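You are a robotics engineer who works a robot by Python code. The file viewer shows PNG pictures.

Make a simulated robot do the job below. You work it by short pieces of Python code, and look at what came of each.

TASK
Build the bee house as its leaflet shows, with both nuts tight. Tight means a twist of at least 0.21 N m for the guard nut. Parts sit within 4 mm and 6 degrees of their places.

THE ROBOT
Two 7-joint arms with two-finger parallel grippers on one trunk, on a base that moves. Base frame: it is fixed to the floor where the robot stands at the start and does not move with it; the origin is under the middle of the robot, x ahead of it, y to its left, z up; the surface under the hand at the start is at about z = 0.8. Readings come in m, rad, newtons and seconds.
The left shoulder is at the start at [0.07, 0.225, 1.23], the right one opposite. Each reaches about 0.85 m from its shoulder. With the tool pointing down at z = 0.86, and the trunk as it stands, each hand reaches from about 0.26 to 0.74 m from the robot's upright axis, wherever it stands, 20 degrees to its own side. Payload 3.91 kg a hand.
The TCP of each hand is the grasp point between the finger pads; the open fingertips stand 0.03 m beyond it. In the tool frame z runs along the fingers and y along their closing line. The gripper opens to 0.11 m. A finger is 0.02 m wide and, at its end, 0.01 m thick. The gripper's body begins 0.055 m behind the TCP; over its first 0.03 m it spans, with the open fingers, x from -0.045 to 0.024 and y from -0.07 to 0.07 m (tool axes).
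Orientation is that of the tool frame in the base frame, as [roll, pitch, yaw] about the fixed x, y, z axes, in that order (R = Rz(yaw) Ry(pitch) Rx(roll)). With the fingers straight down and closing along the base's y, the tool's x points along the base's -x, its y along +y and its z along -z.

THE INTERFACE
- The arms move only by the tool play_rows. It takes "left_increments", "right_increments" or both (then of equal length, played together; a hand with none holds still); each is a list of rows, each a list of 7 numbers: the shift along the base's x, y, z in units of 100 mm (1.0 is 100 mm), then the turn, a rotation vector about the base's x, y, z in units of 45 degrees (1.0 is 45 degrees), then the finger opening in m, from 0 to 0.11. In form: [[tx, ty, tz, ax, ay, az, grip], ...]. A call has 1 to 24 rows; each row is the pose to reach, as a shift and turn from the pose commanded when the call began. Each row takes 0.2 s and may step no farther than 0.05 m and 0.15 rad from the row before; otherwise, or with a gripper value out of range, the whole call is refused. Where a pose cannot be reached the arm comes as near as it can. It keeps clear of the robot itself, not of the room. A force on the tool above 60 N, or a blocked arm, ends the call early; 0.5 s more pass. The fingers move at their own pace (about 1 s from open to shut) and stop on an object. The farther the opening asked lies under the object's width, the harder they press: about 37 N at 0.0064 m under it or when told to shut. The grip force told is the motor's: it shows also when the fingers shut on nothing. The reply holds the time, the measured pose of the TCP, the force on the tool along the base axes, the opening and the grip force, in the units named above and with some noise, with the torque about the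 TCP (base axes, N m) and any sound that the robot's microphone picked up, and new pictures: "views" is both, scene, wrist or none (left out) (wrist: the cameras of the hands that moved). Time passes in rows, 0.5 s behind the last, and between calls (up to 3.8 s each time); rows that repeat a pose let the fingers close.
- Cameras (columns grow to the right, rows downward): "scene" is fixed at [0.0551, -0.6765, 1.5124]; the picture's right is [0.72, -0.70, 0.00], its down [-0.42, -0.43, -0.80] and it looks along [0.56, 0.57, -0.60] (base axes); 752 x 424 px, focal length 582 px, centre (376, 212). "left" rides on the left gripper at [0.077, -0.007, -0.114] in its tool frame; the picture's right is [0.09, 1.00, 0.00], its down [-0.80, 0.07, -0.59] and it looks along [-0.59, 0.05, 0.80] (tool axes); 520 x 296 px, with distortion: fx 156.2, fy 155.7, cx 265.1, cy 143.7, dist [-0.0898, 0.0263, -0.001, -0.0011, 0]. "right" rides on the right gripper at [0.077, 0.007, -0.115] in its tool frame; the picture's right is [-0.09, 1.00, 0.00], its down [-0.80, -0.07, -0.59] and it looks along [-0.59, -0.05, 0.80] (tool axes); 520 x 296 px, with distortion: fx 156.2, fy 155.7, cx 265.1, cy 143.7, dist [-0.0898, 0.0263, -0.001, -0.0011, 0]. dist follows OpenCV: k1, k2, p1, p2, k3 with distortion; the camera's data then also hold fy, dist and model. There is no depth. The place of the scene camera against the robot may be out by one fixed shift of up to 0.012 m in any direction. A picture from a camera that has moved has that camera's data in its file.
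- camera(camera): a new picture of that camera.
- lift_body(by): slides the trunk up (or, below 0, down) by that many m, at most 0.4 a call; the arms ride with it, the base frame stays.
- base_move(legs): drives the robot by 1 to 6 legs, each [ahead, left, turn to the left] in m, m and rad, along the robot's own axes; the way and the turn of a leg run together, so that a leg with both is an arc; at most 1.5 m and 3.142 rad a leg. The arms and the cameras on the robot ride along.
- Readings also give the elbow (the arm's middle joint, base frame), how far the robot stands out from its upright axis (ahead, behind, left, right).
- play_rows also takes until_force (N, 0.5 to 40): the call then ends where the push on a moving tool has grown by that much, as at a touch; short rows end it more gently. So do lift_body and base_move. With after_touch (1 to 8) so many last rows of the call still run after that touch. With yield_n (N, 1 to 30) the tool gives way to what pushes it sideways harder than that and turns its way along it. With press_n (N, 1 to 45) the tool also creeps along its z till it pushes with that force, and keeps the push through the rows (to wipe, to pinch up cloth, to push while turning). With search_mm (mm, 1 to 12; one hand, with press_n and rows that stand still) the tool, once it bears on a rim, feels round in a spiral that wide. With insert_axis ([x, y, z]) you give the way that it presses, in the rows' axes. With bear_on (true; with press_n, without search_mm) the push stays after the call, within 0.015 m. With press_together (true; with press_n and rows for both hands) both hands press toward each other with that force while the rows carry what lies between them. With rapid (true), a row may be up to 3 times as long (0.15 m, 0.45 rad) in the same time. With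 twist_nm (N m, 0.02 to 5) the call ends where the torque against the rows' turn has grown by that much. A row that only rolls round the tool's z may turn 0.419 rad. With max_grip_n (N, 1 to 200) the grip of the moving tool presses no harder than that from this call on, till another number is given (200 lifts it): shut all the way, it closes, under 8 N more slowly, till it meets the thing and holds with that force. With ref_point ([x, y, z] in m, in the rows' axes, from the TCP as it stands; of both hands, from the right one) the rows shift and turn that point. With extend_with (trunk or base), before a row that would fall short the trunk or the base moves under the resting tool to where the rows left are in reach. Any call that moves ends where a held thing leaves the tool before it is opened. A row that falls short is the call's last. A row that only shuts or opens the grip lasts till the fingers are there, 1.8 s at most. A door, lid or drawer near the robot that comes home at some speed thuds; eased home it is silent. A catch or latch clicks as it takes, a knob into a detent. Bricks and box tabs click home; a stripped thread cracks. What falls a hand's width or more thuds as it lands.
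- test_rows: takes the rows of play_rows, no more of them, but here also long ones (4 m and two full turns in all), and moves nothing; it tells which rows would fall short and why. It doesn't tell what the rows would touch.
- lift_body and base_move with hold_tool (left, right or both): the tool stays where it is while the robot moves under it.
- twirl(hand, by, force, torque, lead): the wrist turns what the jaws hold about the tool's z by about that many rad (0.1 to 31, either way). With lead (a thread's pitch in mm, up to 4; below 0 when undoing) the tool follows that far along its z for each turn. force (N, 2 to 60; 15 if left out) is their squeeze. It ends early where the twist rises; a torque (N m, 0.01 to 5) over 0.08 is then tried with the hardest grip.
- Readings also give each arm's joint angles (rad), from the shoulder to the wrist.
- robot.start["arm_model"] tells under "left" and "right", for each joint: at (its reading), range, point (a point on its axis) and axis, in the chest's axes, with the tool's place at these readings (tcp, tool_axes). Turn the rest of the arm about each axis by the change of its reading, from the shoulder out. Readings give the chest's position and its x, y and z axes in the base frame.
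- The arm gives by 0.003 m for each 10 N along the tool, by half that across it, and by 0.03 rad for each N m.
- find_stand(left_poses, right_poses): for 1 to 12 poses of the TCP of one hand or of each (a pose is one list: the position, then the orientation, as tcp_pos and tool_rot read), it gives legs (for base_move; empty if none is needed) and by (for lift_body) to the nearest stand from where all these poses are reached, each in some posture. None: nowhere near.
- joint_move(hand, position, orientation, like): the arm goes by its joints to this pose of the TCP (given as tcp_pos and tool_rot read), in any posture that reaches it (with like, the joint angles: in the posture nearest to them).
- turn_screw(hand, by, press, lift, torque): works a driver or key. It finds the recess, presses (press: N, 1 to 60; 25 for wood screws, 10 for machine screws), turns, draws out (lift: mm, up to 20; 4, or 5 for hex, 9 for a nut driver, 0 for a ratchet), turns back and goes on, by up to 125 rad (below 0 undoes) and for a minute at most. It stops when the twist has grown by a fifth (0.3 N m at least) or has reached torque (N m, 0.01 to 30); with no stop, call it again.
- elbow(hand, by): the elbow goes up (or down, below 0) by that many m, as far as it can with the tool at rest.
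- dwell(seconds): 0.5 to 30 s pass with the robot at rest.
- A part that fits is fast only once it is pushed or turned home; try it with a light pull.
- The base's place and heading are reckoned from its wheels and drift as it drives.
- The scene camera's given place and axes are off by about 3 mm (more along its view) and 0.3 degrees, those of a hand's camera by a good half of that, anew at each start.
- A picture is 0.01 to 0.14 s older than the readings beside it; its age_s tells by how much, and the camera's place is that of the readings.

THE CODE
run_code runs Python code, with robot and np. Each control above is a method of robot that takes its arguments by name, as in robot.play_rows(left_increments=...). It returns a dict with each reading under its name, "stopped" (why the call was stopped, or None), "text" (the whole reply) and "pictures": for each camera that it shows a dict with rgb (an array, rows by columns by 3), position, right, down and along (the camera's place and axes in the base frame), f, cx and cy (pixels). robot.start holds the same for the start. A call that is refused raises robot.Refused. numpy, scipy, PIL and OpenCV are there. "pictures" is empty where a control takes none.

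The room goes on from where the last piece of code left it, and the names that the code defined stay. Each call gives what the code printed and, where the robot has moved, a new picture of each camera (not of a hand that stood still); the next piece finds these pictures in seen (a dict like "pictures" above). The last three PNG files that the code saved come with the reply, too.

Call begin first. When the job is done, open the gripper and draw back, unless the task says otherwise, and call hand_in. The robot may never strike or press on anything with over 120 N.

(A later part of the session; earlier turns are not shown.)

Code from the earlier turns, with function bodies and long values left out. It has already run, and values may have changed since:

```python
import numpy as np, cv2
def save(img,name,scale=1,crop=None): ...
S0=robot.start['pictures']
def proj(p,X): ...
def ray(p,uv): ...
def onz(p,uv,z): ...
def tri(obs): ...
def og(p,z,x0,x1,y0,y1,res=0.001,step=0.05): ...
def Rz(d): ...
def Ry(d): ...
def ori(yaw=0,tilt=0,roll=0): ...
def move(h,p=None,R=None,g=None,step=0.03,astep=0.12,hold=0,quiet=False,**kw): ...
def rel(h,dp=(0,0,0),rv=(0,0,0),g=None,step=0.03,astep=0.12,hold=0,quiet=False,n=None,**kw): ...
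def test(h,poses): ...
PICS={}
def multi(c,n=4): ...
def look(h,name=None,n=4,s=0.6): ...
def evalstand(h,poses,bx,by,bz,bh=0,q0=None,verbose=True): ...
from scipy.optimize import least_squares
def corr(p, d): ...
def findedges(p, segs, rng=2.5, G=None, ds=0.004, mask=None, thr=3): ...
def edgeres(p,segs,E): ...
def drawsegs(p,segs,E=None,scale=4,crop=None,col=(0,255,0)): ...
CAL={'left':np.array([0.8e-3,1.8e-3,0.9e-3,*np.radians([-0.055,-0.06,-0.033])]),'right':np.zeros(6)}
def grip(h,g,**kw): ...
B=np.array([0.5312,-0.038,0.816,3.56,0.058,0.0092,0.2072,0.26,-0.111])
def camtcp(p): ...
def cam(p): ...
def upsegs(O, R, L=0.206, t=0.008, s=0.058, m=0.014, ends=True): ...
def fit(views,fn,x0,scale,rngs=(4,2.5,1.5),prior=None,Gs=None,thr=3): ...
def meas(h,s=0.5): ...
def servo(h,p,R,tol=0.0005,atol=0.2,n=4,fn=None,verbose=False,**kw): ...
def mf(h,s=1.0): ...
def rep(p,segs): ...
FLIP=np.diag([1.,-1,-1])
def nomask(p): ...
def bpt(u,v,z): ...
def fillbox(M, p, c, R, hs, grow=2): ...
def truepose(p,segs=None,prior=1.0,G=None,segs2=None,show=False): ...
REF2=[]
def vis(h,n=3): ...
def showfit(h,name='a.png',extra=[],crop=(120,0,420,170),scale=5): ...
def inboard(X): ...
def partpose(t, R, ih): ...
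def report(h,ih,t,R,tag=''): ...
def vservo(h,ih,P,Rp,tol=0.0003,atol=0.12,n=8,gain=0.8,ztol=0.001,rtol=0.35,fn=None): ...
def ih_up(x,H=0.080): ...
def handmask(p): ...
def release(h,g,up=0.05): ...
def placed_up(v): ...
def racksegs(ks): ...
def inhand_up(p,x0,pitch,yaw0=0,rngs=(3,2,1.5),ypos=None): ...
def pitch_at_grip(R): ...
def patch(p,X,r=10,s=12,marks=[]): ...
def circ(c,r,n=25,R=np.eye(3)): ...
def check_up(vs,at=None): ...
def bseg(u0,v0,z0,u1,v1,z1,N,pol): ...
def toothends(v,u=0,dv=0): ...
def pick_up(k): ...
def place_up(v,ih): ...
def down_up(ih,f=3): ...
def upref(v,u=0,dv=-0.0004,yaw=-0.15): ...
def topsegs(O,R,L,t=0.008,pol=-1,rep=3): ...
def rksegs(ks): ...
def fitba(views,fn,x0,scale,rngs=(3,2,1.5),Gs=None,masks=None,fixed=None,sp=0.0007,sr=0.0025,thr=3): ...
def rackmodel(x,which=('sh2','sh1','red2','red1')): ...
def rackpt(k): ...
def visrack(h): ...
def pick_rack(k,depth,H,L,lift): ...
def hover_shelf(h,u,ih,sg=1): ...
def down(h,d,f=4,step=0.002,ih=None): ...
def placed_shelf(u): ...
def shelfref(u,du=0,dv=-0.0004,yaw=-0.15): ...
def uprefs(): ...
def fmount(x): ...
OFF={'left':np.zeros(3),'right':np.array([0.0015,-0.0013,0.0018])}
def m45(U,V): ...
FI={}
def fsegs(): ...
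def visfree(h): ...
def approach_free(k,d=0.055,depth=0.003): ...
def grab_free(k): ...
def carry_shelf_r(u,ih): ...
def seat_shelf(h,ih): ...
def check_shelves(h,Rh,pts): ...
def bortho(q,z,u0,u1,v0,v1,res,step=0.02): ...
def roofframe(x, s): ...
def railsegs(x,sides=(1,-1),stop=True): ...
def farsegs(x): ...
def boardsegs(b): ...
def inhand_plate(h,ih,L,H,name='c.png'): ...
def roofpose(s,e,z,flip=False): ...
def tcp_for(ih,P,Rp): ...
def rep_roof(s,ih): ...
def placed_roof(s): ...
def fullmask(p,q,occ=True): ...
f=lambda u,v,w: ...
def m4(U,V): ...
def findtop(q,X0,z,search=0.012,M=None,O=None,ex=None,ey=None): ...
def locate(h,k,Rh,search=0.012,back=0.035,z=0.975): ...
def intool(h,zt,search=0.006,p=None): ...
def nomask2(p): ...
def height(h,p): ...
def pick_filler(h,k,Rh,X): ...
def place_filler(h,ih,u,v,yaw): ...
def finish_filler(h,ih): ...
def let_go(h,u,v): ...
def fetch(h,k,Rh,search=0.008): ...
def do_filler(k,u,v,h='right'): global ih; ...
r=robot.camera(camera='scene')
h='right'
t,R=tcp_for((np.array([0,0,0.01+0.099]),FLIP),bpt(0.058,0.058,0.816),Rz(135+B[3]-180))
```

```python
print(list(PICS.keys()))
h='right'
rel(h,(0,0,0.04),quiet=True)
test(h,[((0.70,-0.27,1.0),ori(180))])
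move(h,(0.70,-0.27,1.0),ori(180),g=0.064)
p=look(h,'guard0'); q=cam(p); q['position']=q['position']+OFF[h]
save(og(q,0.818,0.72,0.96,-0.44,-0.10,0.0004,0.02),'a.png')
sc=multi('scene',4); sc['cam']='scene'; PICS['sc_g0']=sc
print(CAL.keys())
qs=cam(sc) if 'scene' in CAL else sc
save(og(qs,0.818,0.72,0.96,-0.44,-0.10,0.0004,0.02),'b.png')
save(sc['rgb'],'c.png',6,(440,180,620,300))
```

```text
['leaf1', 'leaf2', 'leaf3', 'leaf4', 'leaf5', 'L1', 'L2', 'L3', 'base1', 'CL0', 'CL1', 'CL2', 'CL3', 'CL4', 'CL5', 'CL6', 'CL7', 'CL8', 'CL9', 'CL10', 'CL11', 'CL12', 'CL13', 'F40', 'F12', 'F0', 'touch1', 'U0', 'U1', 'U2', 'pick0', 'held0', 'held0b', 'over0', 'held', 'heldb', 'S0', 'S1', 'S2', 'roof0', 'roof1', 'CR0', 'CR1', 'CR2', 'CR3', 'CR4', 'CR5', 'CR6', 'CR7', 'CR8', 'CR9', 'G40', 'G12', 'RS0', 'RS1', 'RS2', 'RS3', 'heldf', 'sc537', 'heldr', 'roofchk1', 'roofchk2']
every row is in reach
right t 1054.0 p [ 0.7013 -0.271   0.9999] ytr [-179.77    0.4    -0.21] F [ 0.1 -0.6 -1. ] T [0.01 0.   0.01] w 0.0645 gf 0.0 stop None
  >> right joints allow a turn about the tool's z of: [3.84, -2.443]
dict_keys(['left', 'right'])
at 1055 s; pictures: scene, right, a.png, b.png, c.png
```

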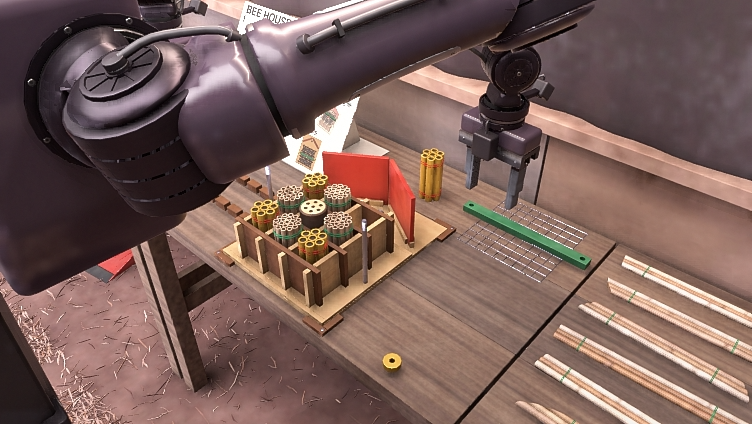

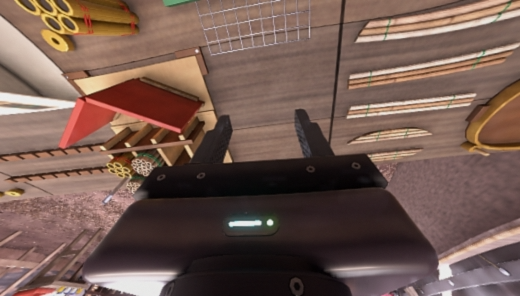

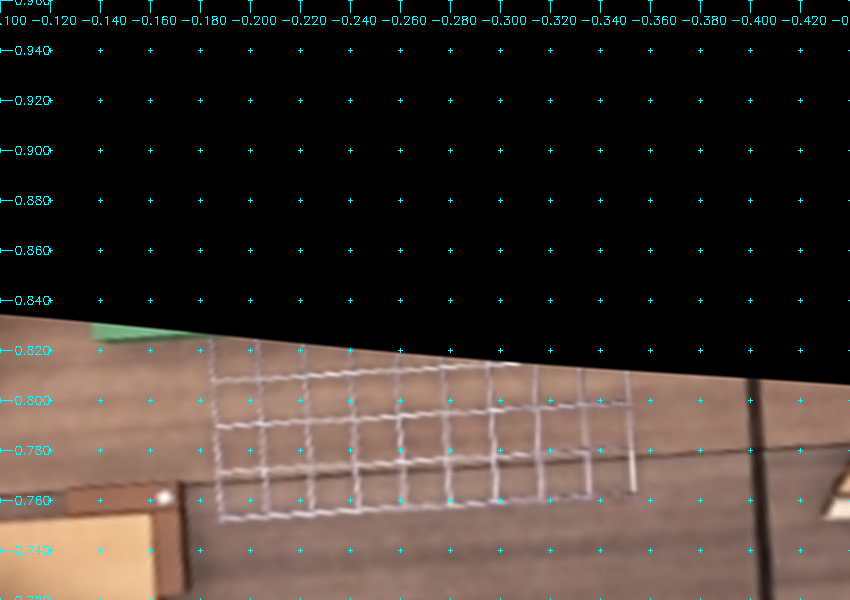

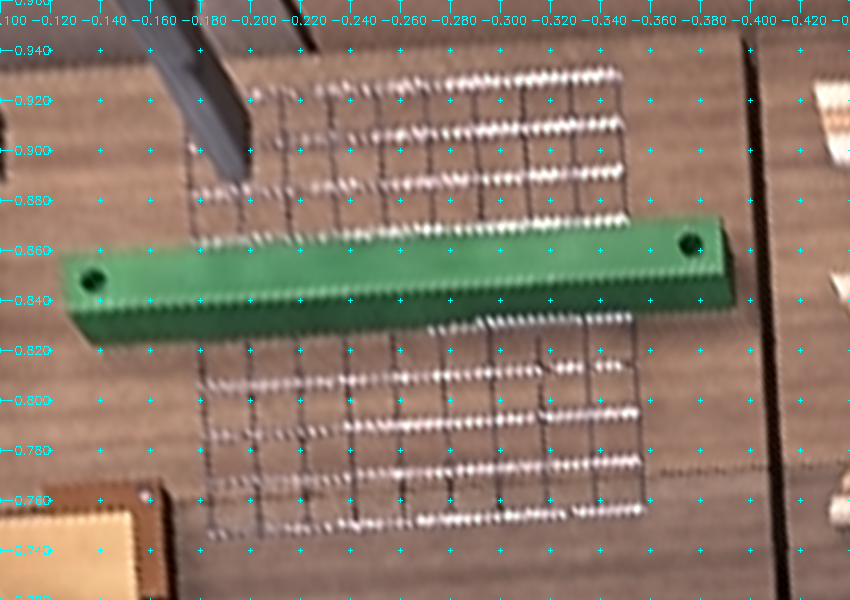

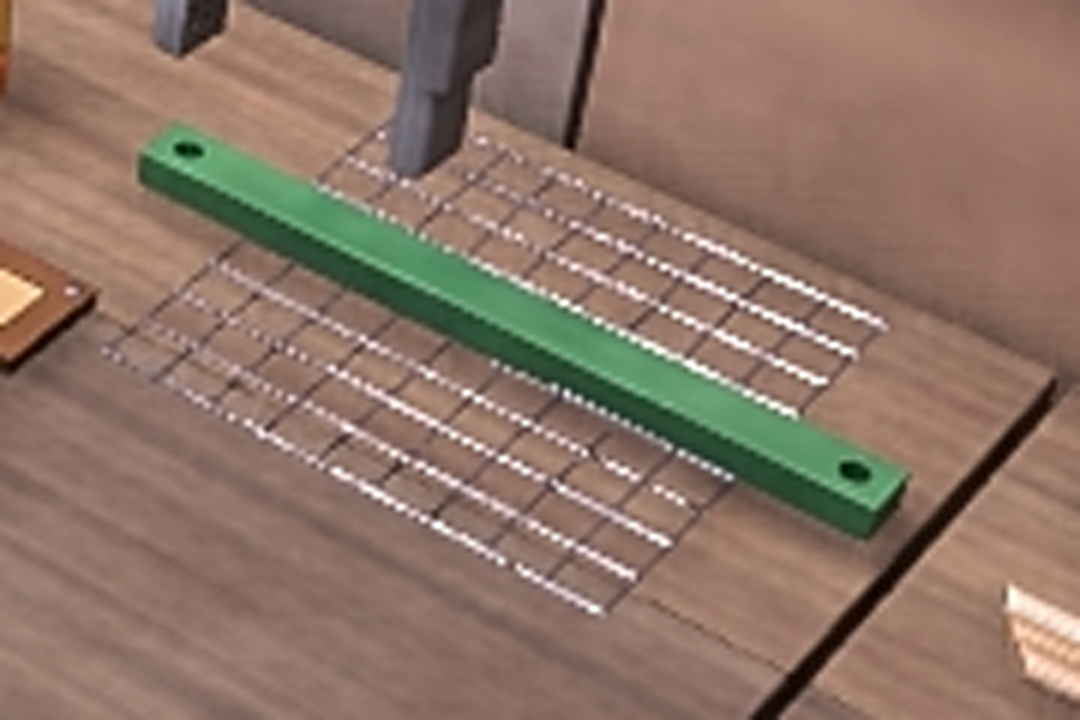

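```python
r=robot.dwell(seconds=0.5); print(r['text'])
h='right'
poses=[((0.818,-0.054,0.91),ori(138.5)),((0.818,-0.054,1.06),ori(138.5)),((0.593,-0.092,1.085),ori(138.5)),((0.593,-0.092,0.92),ori(138.5)),
((0.848,-0.262,0.83),ori(93)),((0.848,-0.262,1.0),ori(93)),((0.531,-0.038,1.0),ori(93.5)),((0.531,-0.038,0.94),ori(93.5)),
((0.848,-0.262,0.83),ori(273)),((0.531,-0.038,0.94),ori(273.5)),((0.452,-0.307,0.83),ori(180)),((0.5385,-0.1555,0.96),ori(180))]
for bx,by in[(0.2,-0.081),(0.23,-0.081),(0.26,-0.081),(0.23,-0.03),(0.23,-0.12)]:
    for bz in(1.32,1.27):
        print(bx,by,bz,evalstand(h,poses,bx,by,bz,verbose=False))
```

```text
t: 1055.1
left_tcp_pos: [0.4934, 0.3038, 1.0308]
left_tool_rot: [3.135, 0.005, 0.138]
left_contact_force: [-0.2, 0.1, -0.5]
left_mean force: [-0.35, -0.29, 0.34]
left_ft_torque: [0.0, 0.01, -0.01]
left_grip_width: 0.1101
left_grasp_force: 0.1
left_joint angles: [2.501, 1.461, -2.55, 2.101, -1.477, 0.052, -0.836]
left_elbow: [0.2372, 0.4431, 1.3211]
right_tcp_pos: [0.7011, -0.2712, 1.0004]
right_tool_rot: [-3.14, 0.006, 0.003]
right_contact_force: [-0.1, 0.5, 0.3]
right_mean force: [-0.1, 0.39, -0.55]
right_ft_torque: [-0.01, 0.02, -0.03]
right_grip_width: 0.0645
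right_grasp_force: 0.0
right_joint angles: [1.887, 0.45, -2.224, 1.37, -1.121, 0.379, -0.66]
right_elbow: [0.4684, -0.4227, 1.3724]
trunk travel left (down, up): [-0.792, 0.148]
robot x, y, heading: [0.1295, -0.0814, 0.0]
stands out: [0.674, 0.265, 0.594, 0.421]
chest position: [0.1344, -0.0777, 1.2951]
chest axes: [[1.0, 0.0015, -0.004], [-0.0015, 1.0, -0.0011], [0.004, 0.0011, 1.0]]
0.2 -0.081 1.32 [-0.08  0.07  0.44  0.4  -0.08  0.29  0.38  0.38 -0.08  0.37  0.38  0.4 ]
0.2 -0.081 1.27 [-0.    0.06  0.44  0.41  0.15  0.26  0.4   0.38  0.14  0.37  0.24  0.33]
0.23 -0.081 1.32 [0.08 0.19 0.45 0.4  0.37 0.31 0.36 0.36 0.31 0.35 0.33 0.32]
0.23 -0.081 1.27 [0.15 0.18 0.45 0.42 0.38 0.29 0.39 0.36 0.38 0.35 0.18 0.24]
0.26 -0.081 1.32 [0.22 0.28 0.37 0.4  0.43 0.33 0.33 0.32 0.43 0.32 0.28 0.25]
0.26 -0.081 1.27 [0.26 0.27 0.36 0.42 0.39 0.3  0.36 0.33 0.43 0.32 0.12 0.15]
0.23 -0.03 1.32 [0.3  0.32 0.36 0.4  0.42 0.3  0.38 0.4  0.32 0.42 0.33 0.25]
0.23 -0.03 1.27 [0.33 0.32 0.35 0.41 0.38 0.27 0.32 0.39 0.37 0.39 0.18 0.16]
0.23 -0.12 1.32 [-0.04  0.04  0.46  0.39  0.27  0.31  0.25  0.25  0.24  0.24  0.34  0.4 ]
0.23 -0.12 1.27 [-0.01  0.03  0.46  0.41  0.37  0.29  0.27  0.25  0.38  0.24  0.19  0.32]
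at 1055 s; pictures: scene
```

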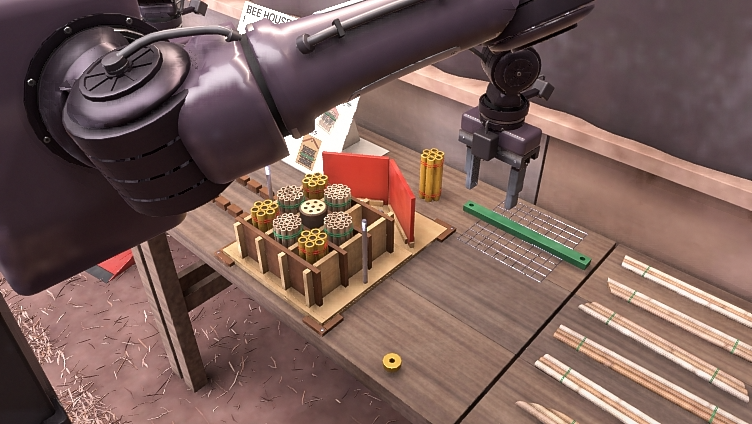

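```python
def scenefit(p,d0=np.zeros(6),rngs=(7,4,2.5,1.5),G=None):
    S=boardsegs(B); S2=REF2; d=d0.copy(); p['cam']='scene'
    for rg in rngs:
        q=corr(p,d); E=findedges(q,S,rg,G=G,mask=fullmask(p,q))
        E+=[(k+len(S),t,uv) for k,t,uv in findedges(q,S2,rg,G=G,mask=fullmask(p,q,False))]
        d=least_squares(lambda d:np.r_[edgeres(corr(p,d),S+S2,E),0.5*d[:3]/0.008,0.5*d[3:]/0.005],d,loss='soft_l1',f_scale=0.3,x_scale=1e-3).x
    q=corr(p,d); r=edgeres(q,S+S2,E); print(np.round(d*1e3,2),len(E),np.median(np.abs(r)))
    return d,q,S+S2,E
sc=PICS['sc_g0']
d,qs,S,E=scenefit(sc)
save(drawsegs(qs,S,E,6,(215,140,465,340)),'a.png')
```

```text
[-13.8    2.3   40.82  -8.05  16.56  -8.98] 182 0.12540739114999436
at 1055 s; pictures: a.png
```

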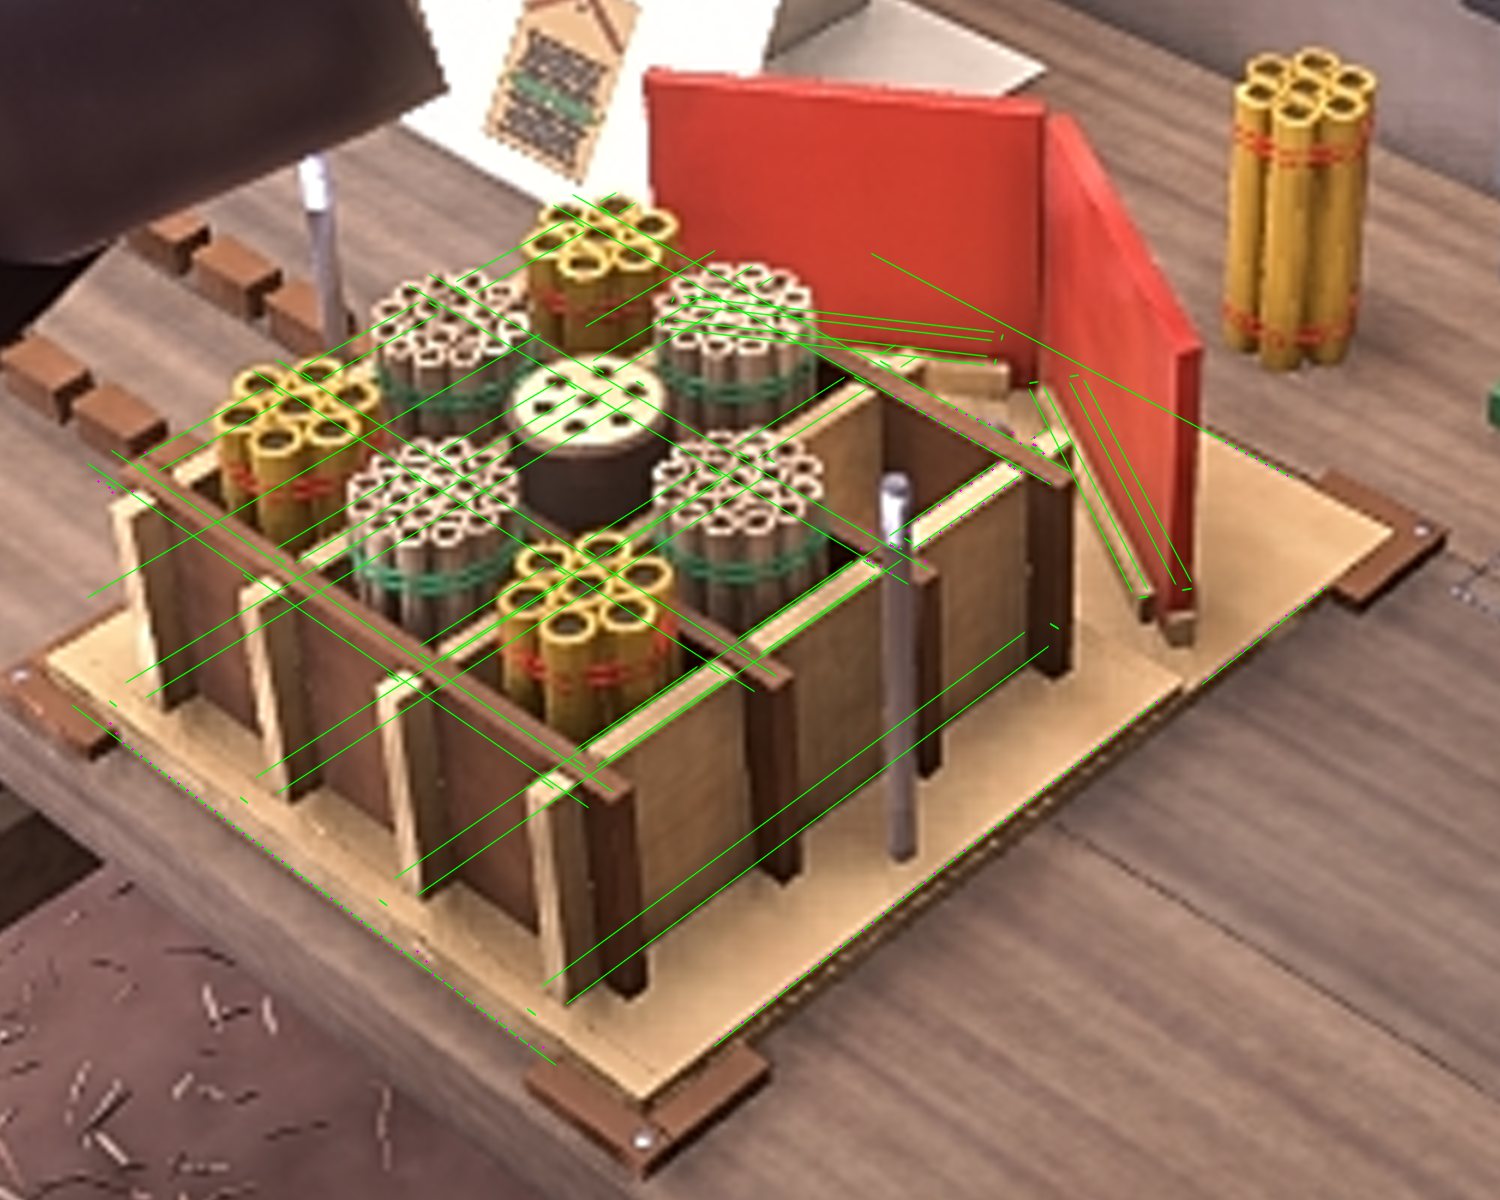

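```python
px=lambda a,b:np.array([215+(a+0.5)/6-0.5,140+(b+0.5)/6-0.5])
P3=np.array([bpt(-0.111,-0.13,0.816),bpt(-0.111,0.13,0.816),bpt(0.2072,-0.13,0.816)]); U3=np.array([px(642,1101),px(45,660),px(1393,530)])
d0=least_squares(lambda d:np.r_[(proj(corr(sc,d),P3)-U3).ravel(),0.5*d[:3]/0.008,0.5*d[3:]/0.005],np.zeros(6),x_scale=1e-3).x
print(d0, proj(corr(sc,d0),P3)-U3)
d,qs,S,E=scenefit(sc,d0,(1.5,1.2,1.0)); CAL['scene']=d
save(drawsegs(qs,S+[(bpt(0,s*0.1177,0.816),bpt(0,s*0.1177,0.949),0,0) for s in(1,-1)],E,6,(215,140,465,340)),'a.png')
save(og(qs,0.818,0.72,0.96,-0.44,-0.10,0.0003,0.02),'b.png')
save(og(qs,0.814,0.41,0.49,-0.35,-0.27,0.0001,0.01),'c.png')
```

```text
[ 0.0044  0.0068  0.013  -0.0006 -0.005  -0.0011] [[ 0.5585  0.2354]
 [-0.0212 -0.3043]
 [-0.6193  0.0838]]
[-0.18  6.41 12.96 -2.7   0.68  0.07] 198 0.1938290519714745
at 1055 s; pictures: a.png, b.png, c.png
```

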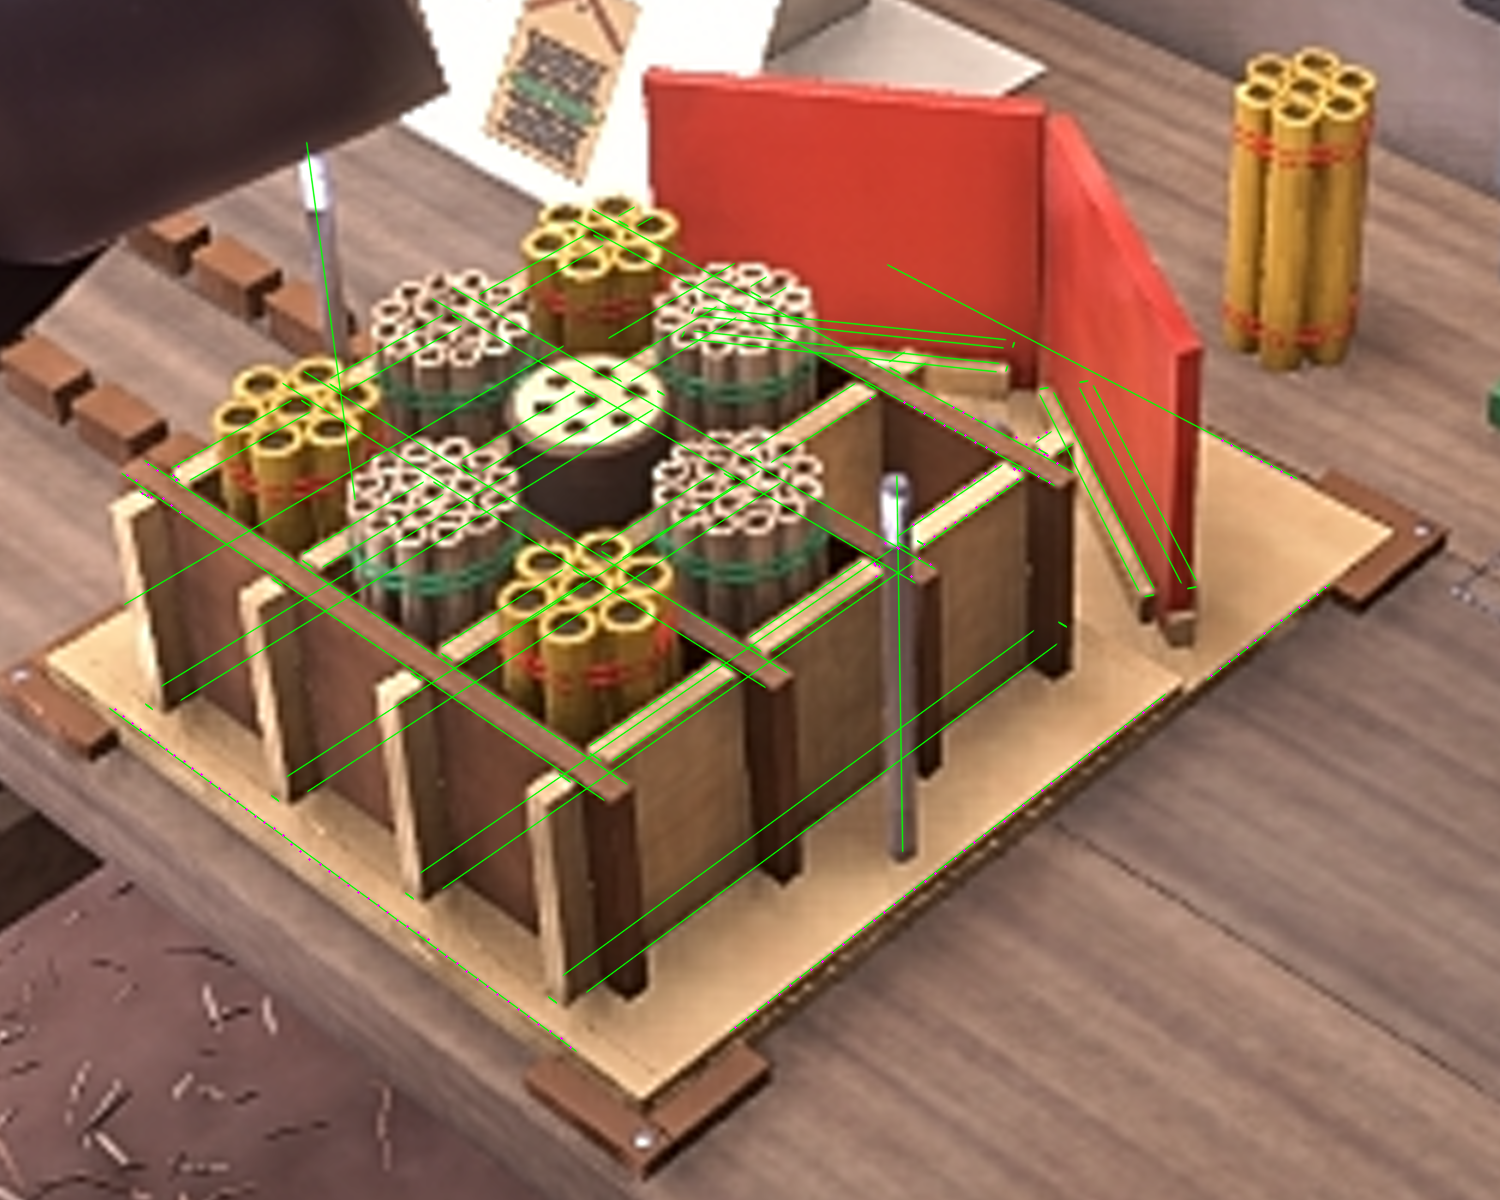

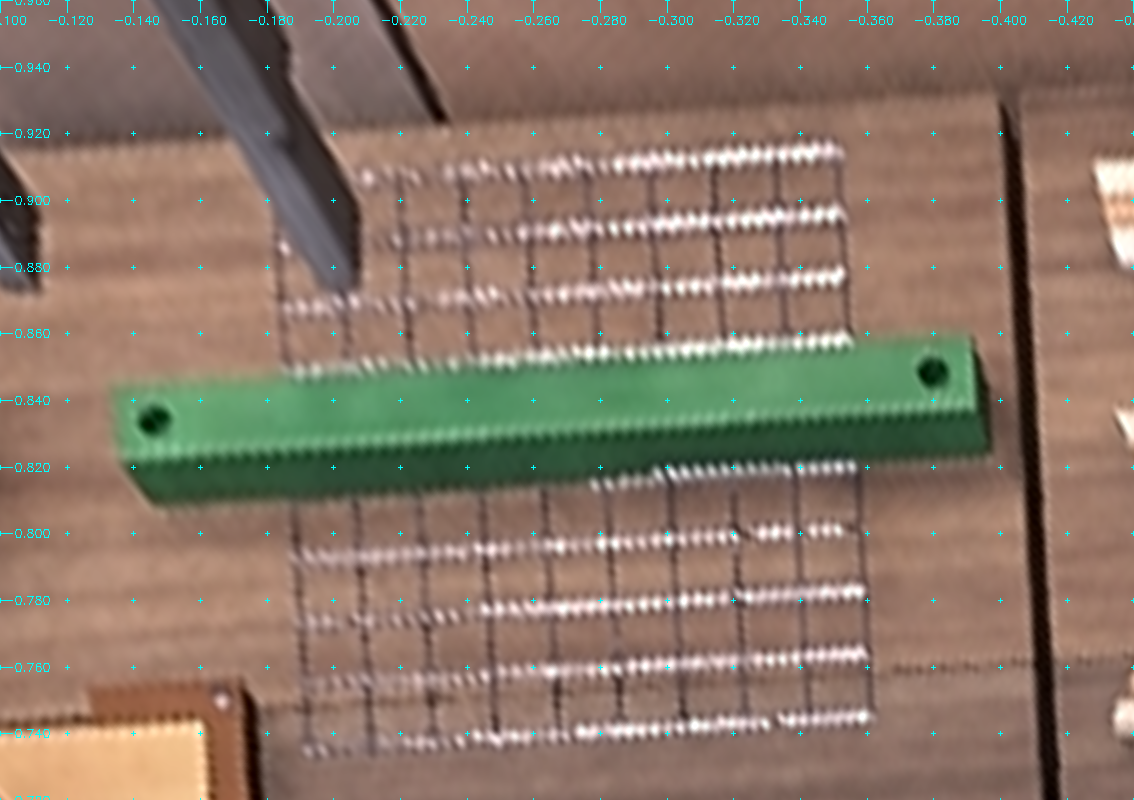

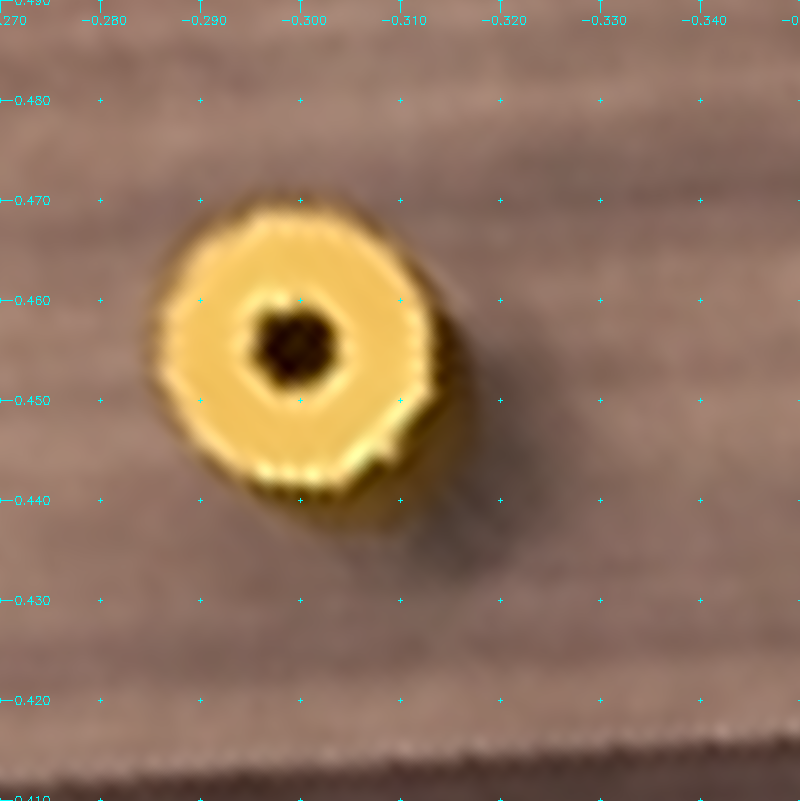

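```python
print(onz(qs,np.array([[110,275],[130,255],[195,388],[85,272]]),0.0))
save(og(qs,0.0,0.0,1.3,-0.8,1.0,0.002,0.1),'a.png')
s0=S0['scene'] if 'scene' in S0 else None
s0=dict(s0); s0['cam']='scene'
save(s0['rgb'],'b.png',2)
save(og(cam(PICS['guard0']),0.0,-0.4,0.8,-0.8,1.0,0.002,0.1),'c.png')
```

```text
[[ 0.4563  1.1476 -0.    ]
 [ 0.5607  1.2017  0.    ]
 [ 0.4232  0.4868  0.    ]
 [ 0.3965  1.2285  0.    ]]
at 1055 s; pictures: a.png, b.png, c.png
```

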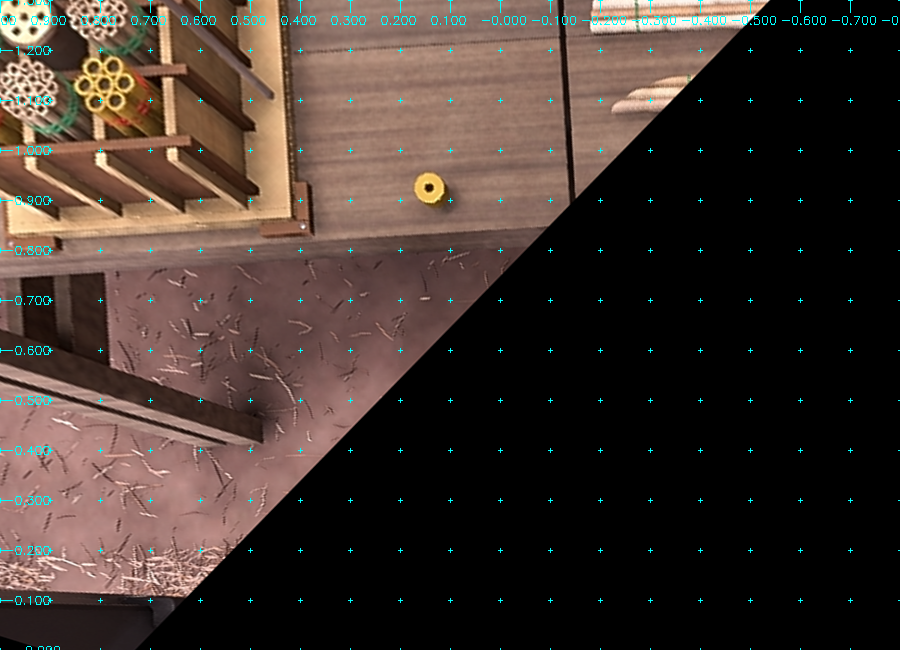

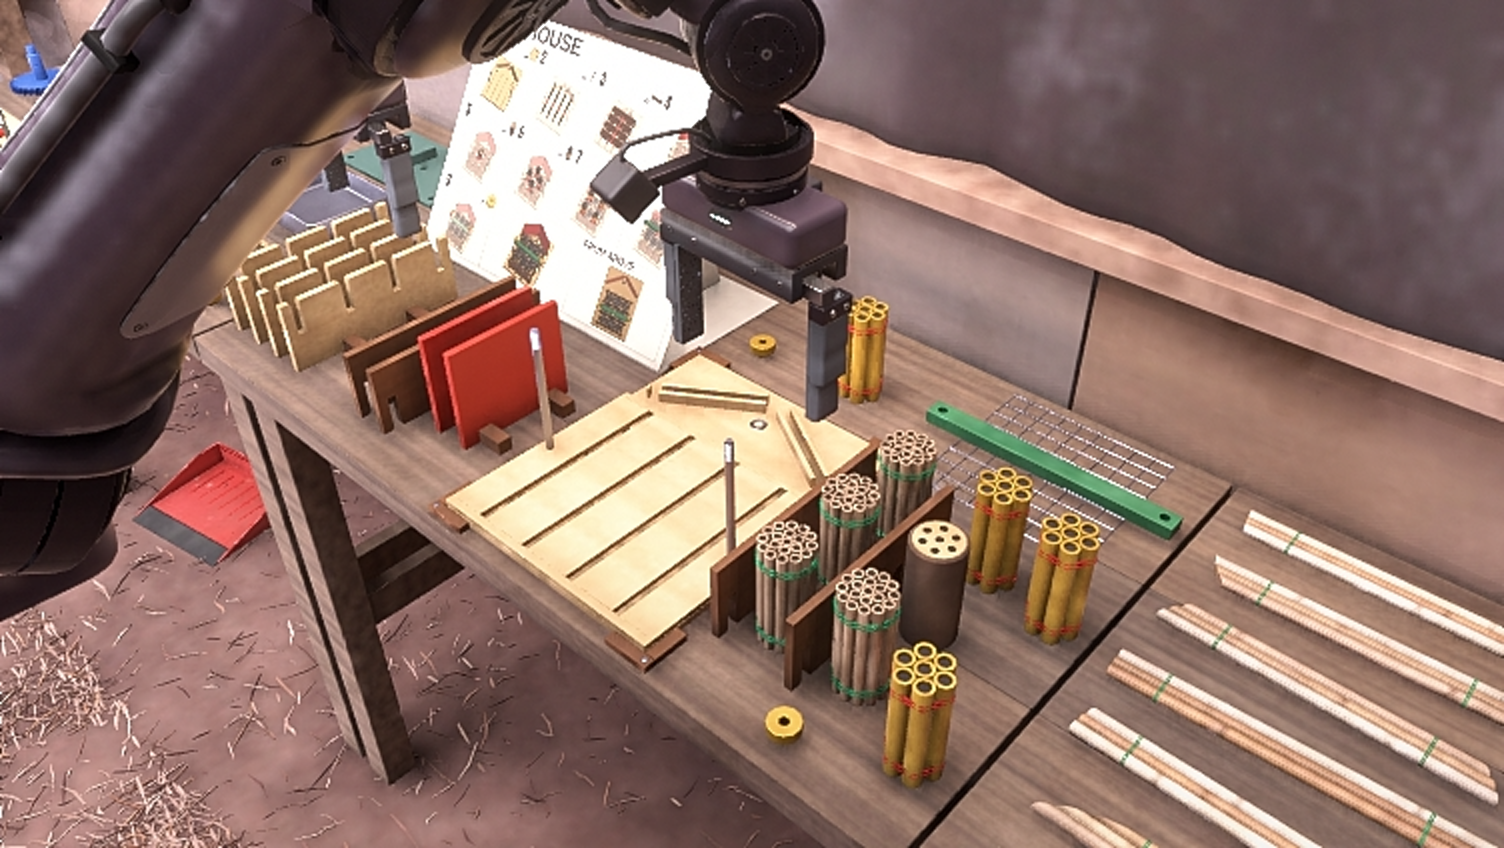

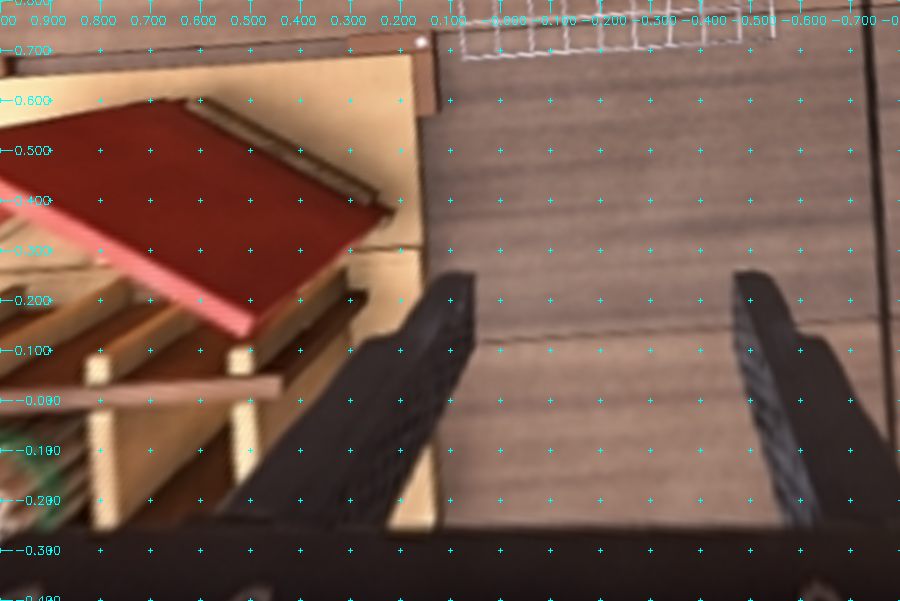

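```python
h='right'
move(h,(0.70,-0.27,1.0),ori(93),g=0.064)
p=look(h,'wall0'); q=cam(p); q['position']=q['position']+OFF[h]
save(p['rgb'],'a.png',3)
print(q['position'])
```

```text
right t 1058.0 p [ 0.701  -0.27    1.0004] ytr [92.45 -0.29 -0.03] F [ 0.1  0.3 -0.7] T [0. 0. 0.] w 0.0645 gf 0.2 stop None
  >> right joints allow a turn about the tool's z of: [2.269, -4.014]
[ 0.6937 -0.3468  1.1147]
at 1059 s; pictures: scene, right, a.png
```

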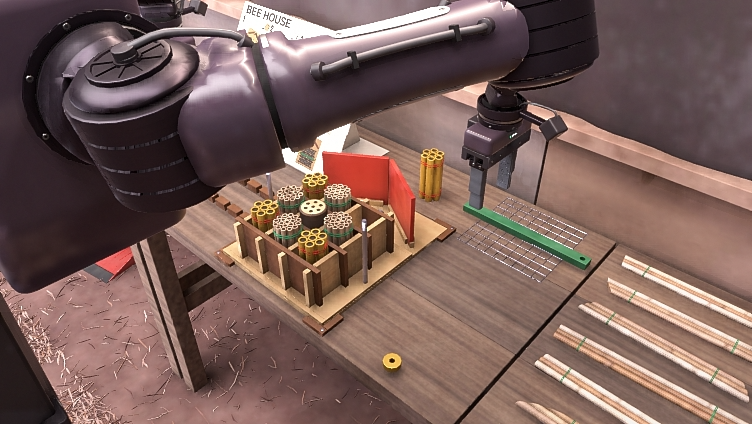

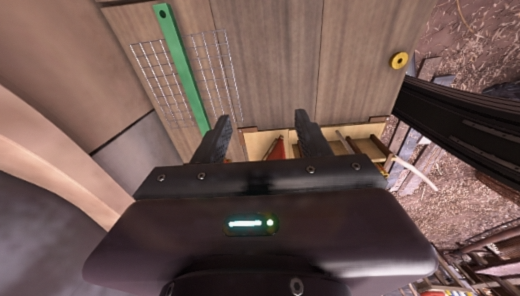

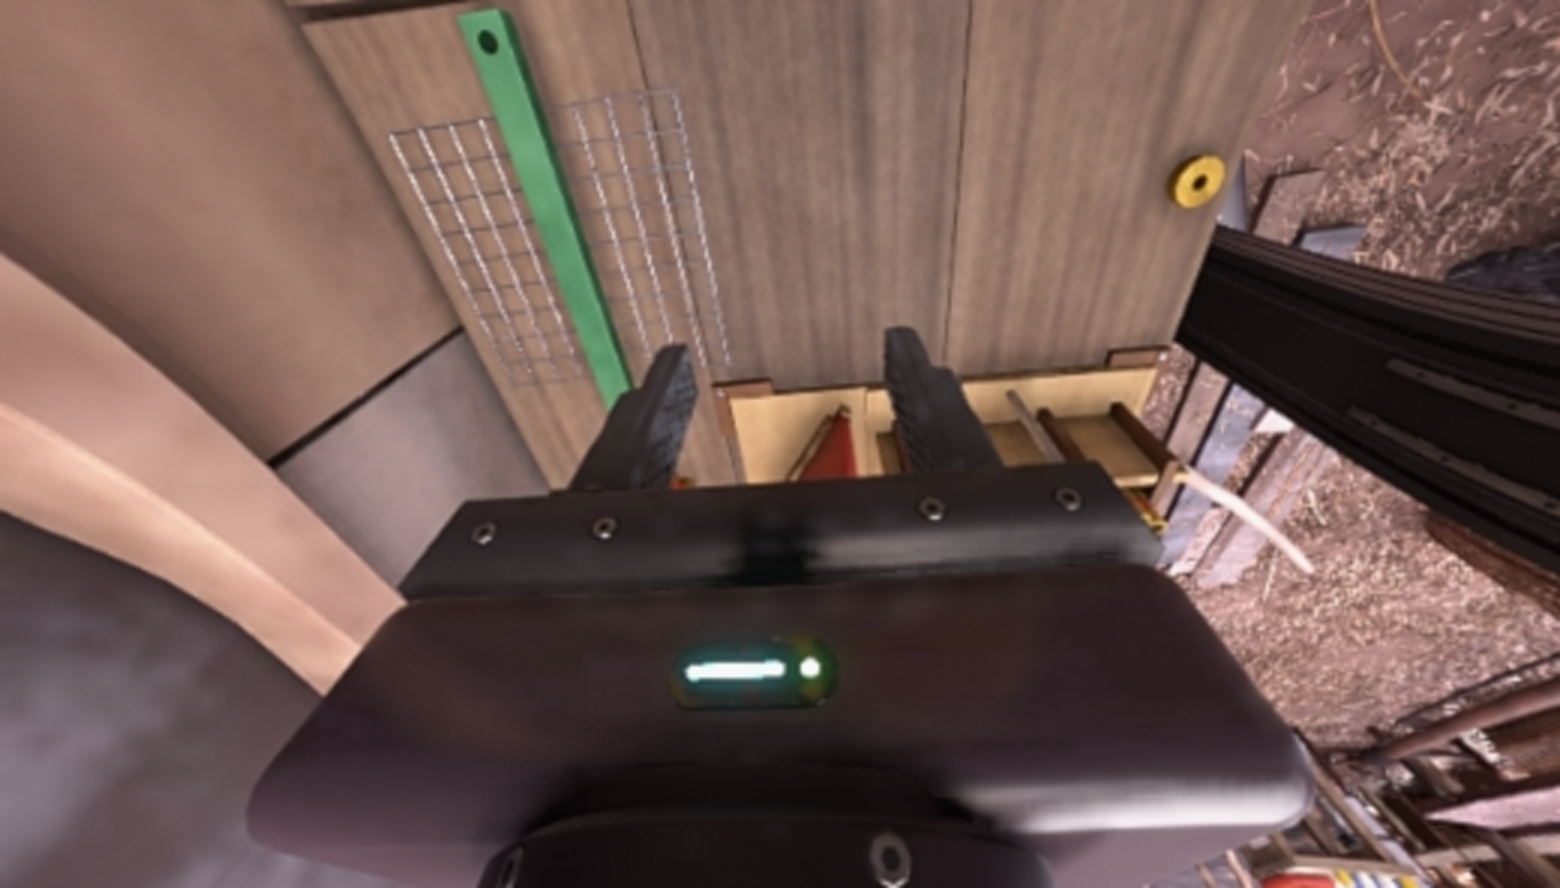

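```python
q=cam(PICS['wall0']); q['position']=q['position']+OFF['right']
print(tri([(q,np.array([272/3,464/3])),(qs,np.array([1096/2,272/2]))]))
def linefit(obsA,obsB,yaw=3.56):
    # horizontal line along v: find u,z
    out=[]
    def f(x):
        r=[]
        for p,uvs in(obsA,obsB):
            for uv in uvs:
                d=ray(p,np.array(uv,float))[0]; v=Rz(yaw)[:,1]; n=np.cross(d,v); n/=np.linalg.norm(n)
                r.append(n@(bpt(x[0],0,x[1])-p['position']))
        return r
    s=least_squares(f,[0.4,1.0]); return s.x,bpt(s.x[0],-0.22,s.x[1]),np.round(s.fun*1e3,1)
print('ledge lower',linefit((q,[(272/3,464/3),(130/3,340/3)]),(qs,[(1096/2,272/2),(1400/2,395/2)])))
print('ledge upper front',linefit((q,[(200/3,520/3),(60/3,435/3)]),(qs,[(1100/2,230/2),(1400/2,350/2)])))
print('ledge back',linefit((q,[(200/3,600/3),(60/3,535/3)]),(qs,[(1100/2,212/2),(1400/2,320/2)])))
print('table edge',linefit((q,[(465/3,328/3),(350/3,110/3)]),(qs,[(1072/2,408/2),(1200/2,473/2)])))
for nm,a,b in [('hole R',(487/3,41/3),None)]: print(onz(q,np.array([a]),0.818))
X,e=tri([(q,np.array([487/3-0.33,41/3-0.33])),(qs,proj(qs,[0.8485,-0.380,0.818])[0])]); print(X,e)
X,e=tri([(q,np.array([1199/3-0.33,182/3-0.33])),(qs,proj(qs,[0.4555,-0.2995,0.814])[0])]); print(X,e)
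```

```text
(array([ 0.8537, -0.2679,  1.0149]), [array([ 1.6, -0.4]), array([ 0.4, -0.5])])
ledge lower (array([-0.4797,  1.4841]), array([ 0.0661, -0.2874,  1.4841]), array([-3.1, -1.8,  2.4,  2.6]))
ledge upper front (array([0.4033, 0.9926]), array([ 0.9474, -0.2325,  0.9926]), array([ 0.8, -0.1, -5.4,  4.7]))
ledge back (array([0.407 , 1.0117]), array([ 0.9511, -0.2323,  1.0117]), array([ 0.8, -0.7, -1.8,  1.7]))
table edge (array([0.4031, 0.7984]), array([ 0.9471, -0.2325,  0.7984]), array([-0.4,  0.3, -3.1,  3.2]))
[[ 0.8497 -0.3824  0.818 ]]
[ 0.8479 -0.3816  0.8199] [array([1. , 0.8]), array([ 0.8, -0.2])]
[ 0.4544 -0.3022  0.8161] [array([0.1, 0.8]), array([0.8, 0.6])]
at 1059 s; pictures: none, as the robot has not moved
```

```python
move(h,(0.68,-0.29,0.875),ori(93))
p=look(h,'wall1'); q1=cam(p); q1['position']=q1['position']+OFF[h]
im=drawsegs(q1,[(bpt(0.403,-0.5,z),bpt(0.403,0.3,z),0,0) for z in(0.801,0.9926)],None,3)
save(im,'a.png')
```

```text
right t 1060.7 p [ 0.6793 -0.2891  0.8741] ytr [93.2  -0.11 -0.15] F [-0.4  0.3  0.9] T [-0.02  0.03  0.01] w 0.0645 gf 0.1 stop None
  >> right joints allow a turn about the tool's z of: [2.443, -4.014]
at 1061 s; pictures: scene, right, a.png
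```

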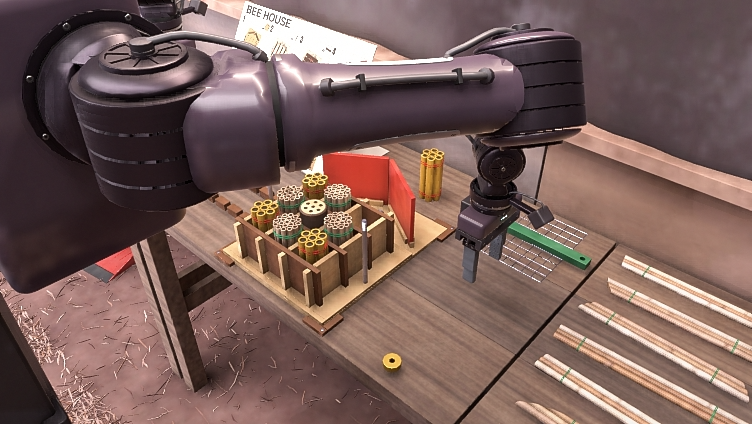

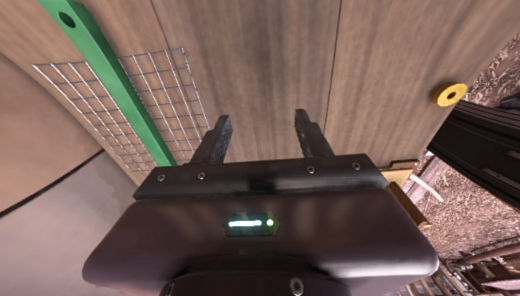

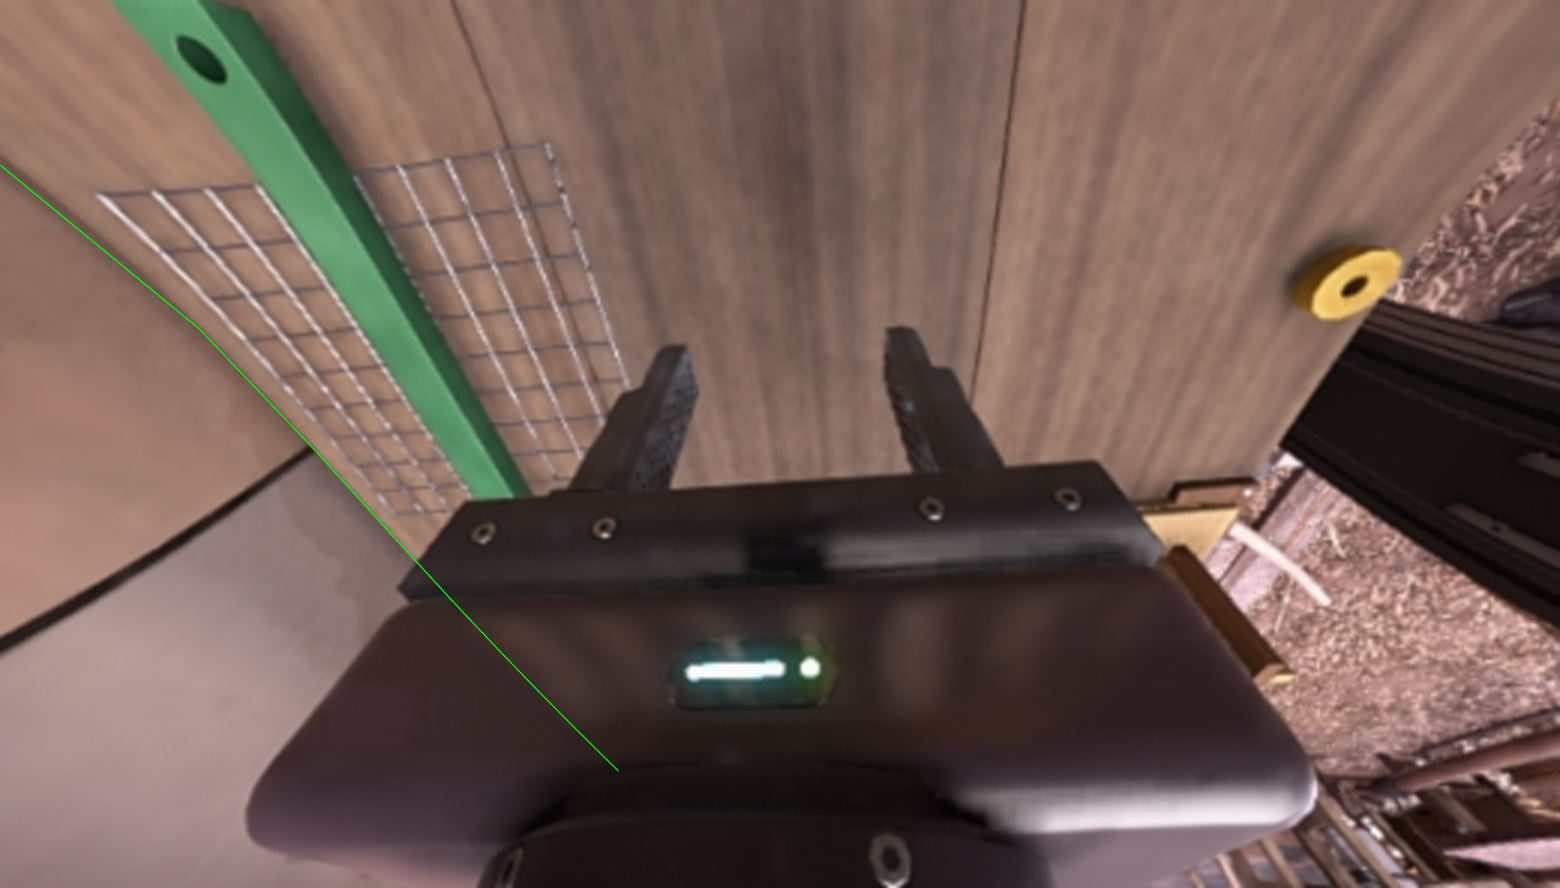

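```python
def vline(obs):
    def f(x):
        r=[]
        for p,uv in obs:
            d=ray(p,np.array(uv,float))[0]; n=np.cross(d,[0,0,1]); n/=np.linalg.norm(n); r.append(n@(np.r_[x,0]-p['position']))
        return r
    s=least_squares(f,[1,-0.2]); return s.x,inboard(np.r_[s.x,0]),s.fun
print(vline([(q1,(312/3,452/3)),(q1,(20/3,633/3)),(q,(272/3,464/3)),(q,(465/3,328/3)),(qs,(1096/2,272/2)),(qs,(1072/2,408/2))]))
move(h,(0.69,-0.29,0.90),Ry(-30)@ori(93))
p=look(h,'wall2'); q2=cam(p); q2['position']=q2['position']+OFF[h]
im=drawsegs(q2,[(bpt(0.403,v,z),bpt(0.403,v+0.1,z),0,0) for z in(0.801,0.9926) for v in np.arange(-0.5,0.3,0.1)],None,3)
save(im,'a.png'); print(q2['position'])
move(h,(0.66,-0.25,1.0),ori(93),quiet=True)
```

```text
(array([ 0.9473, -0.2219]), array([ 0.4039, -0.2094,  0.    ]), array([ 0.0008, -0.0018, -0.0005,  0.0012,  0.002 , -0.0018]))
right t 1062.6 p [ 0.6888 -0.2908  0.9005] ytr [ 92.74  -1.43 -30.  ] F [ 0.4 -0.2 -1.3] T [ 0.01  0.   -0.01] w 0.0645 gf 0.1 stop None
  >> right joints allow a turn about the tool's z of: [5.061, -4.014]
[ 0.629  -0.3673  0.9978]
at 1065 s; pictures: scene, right, a.png
```

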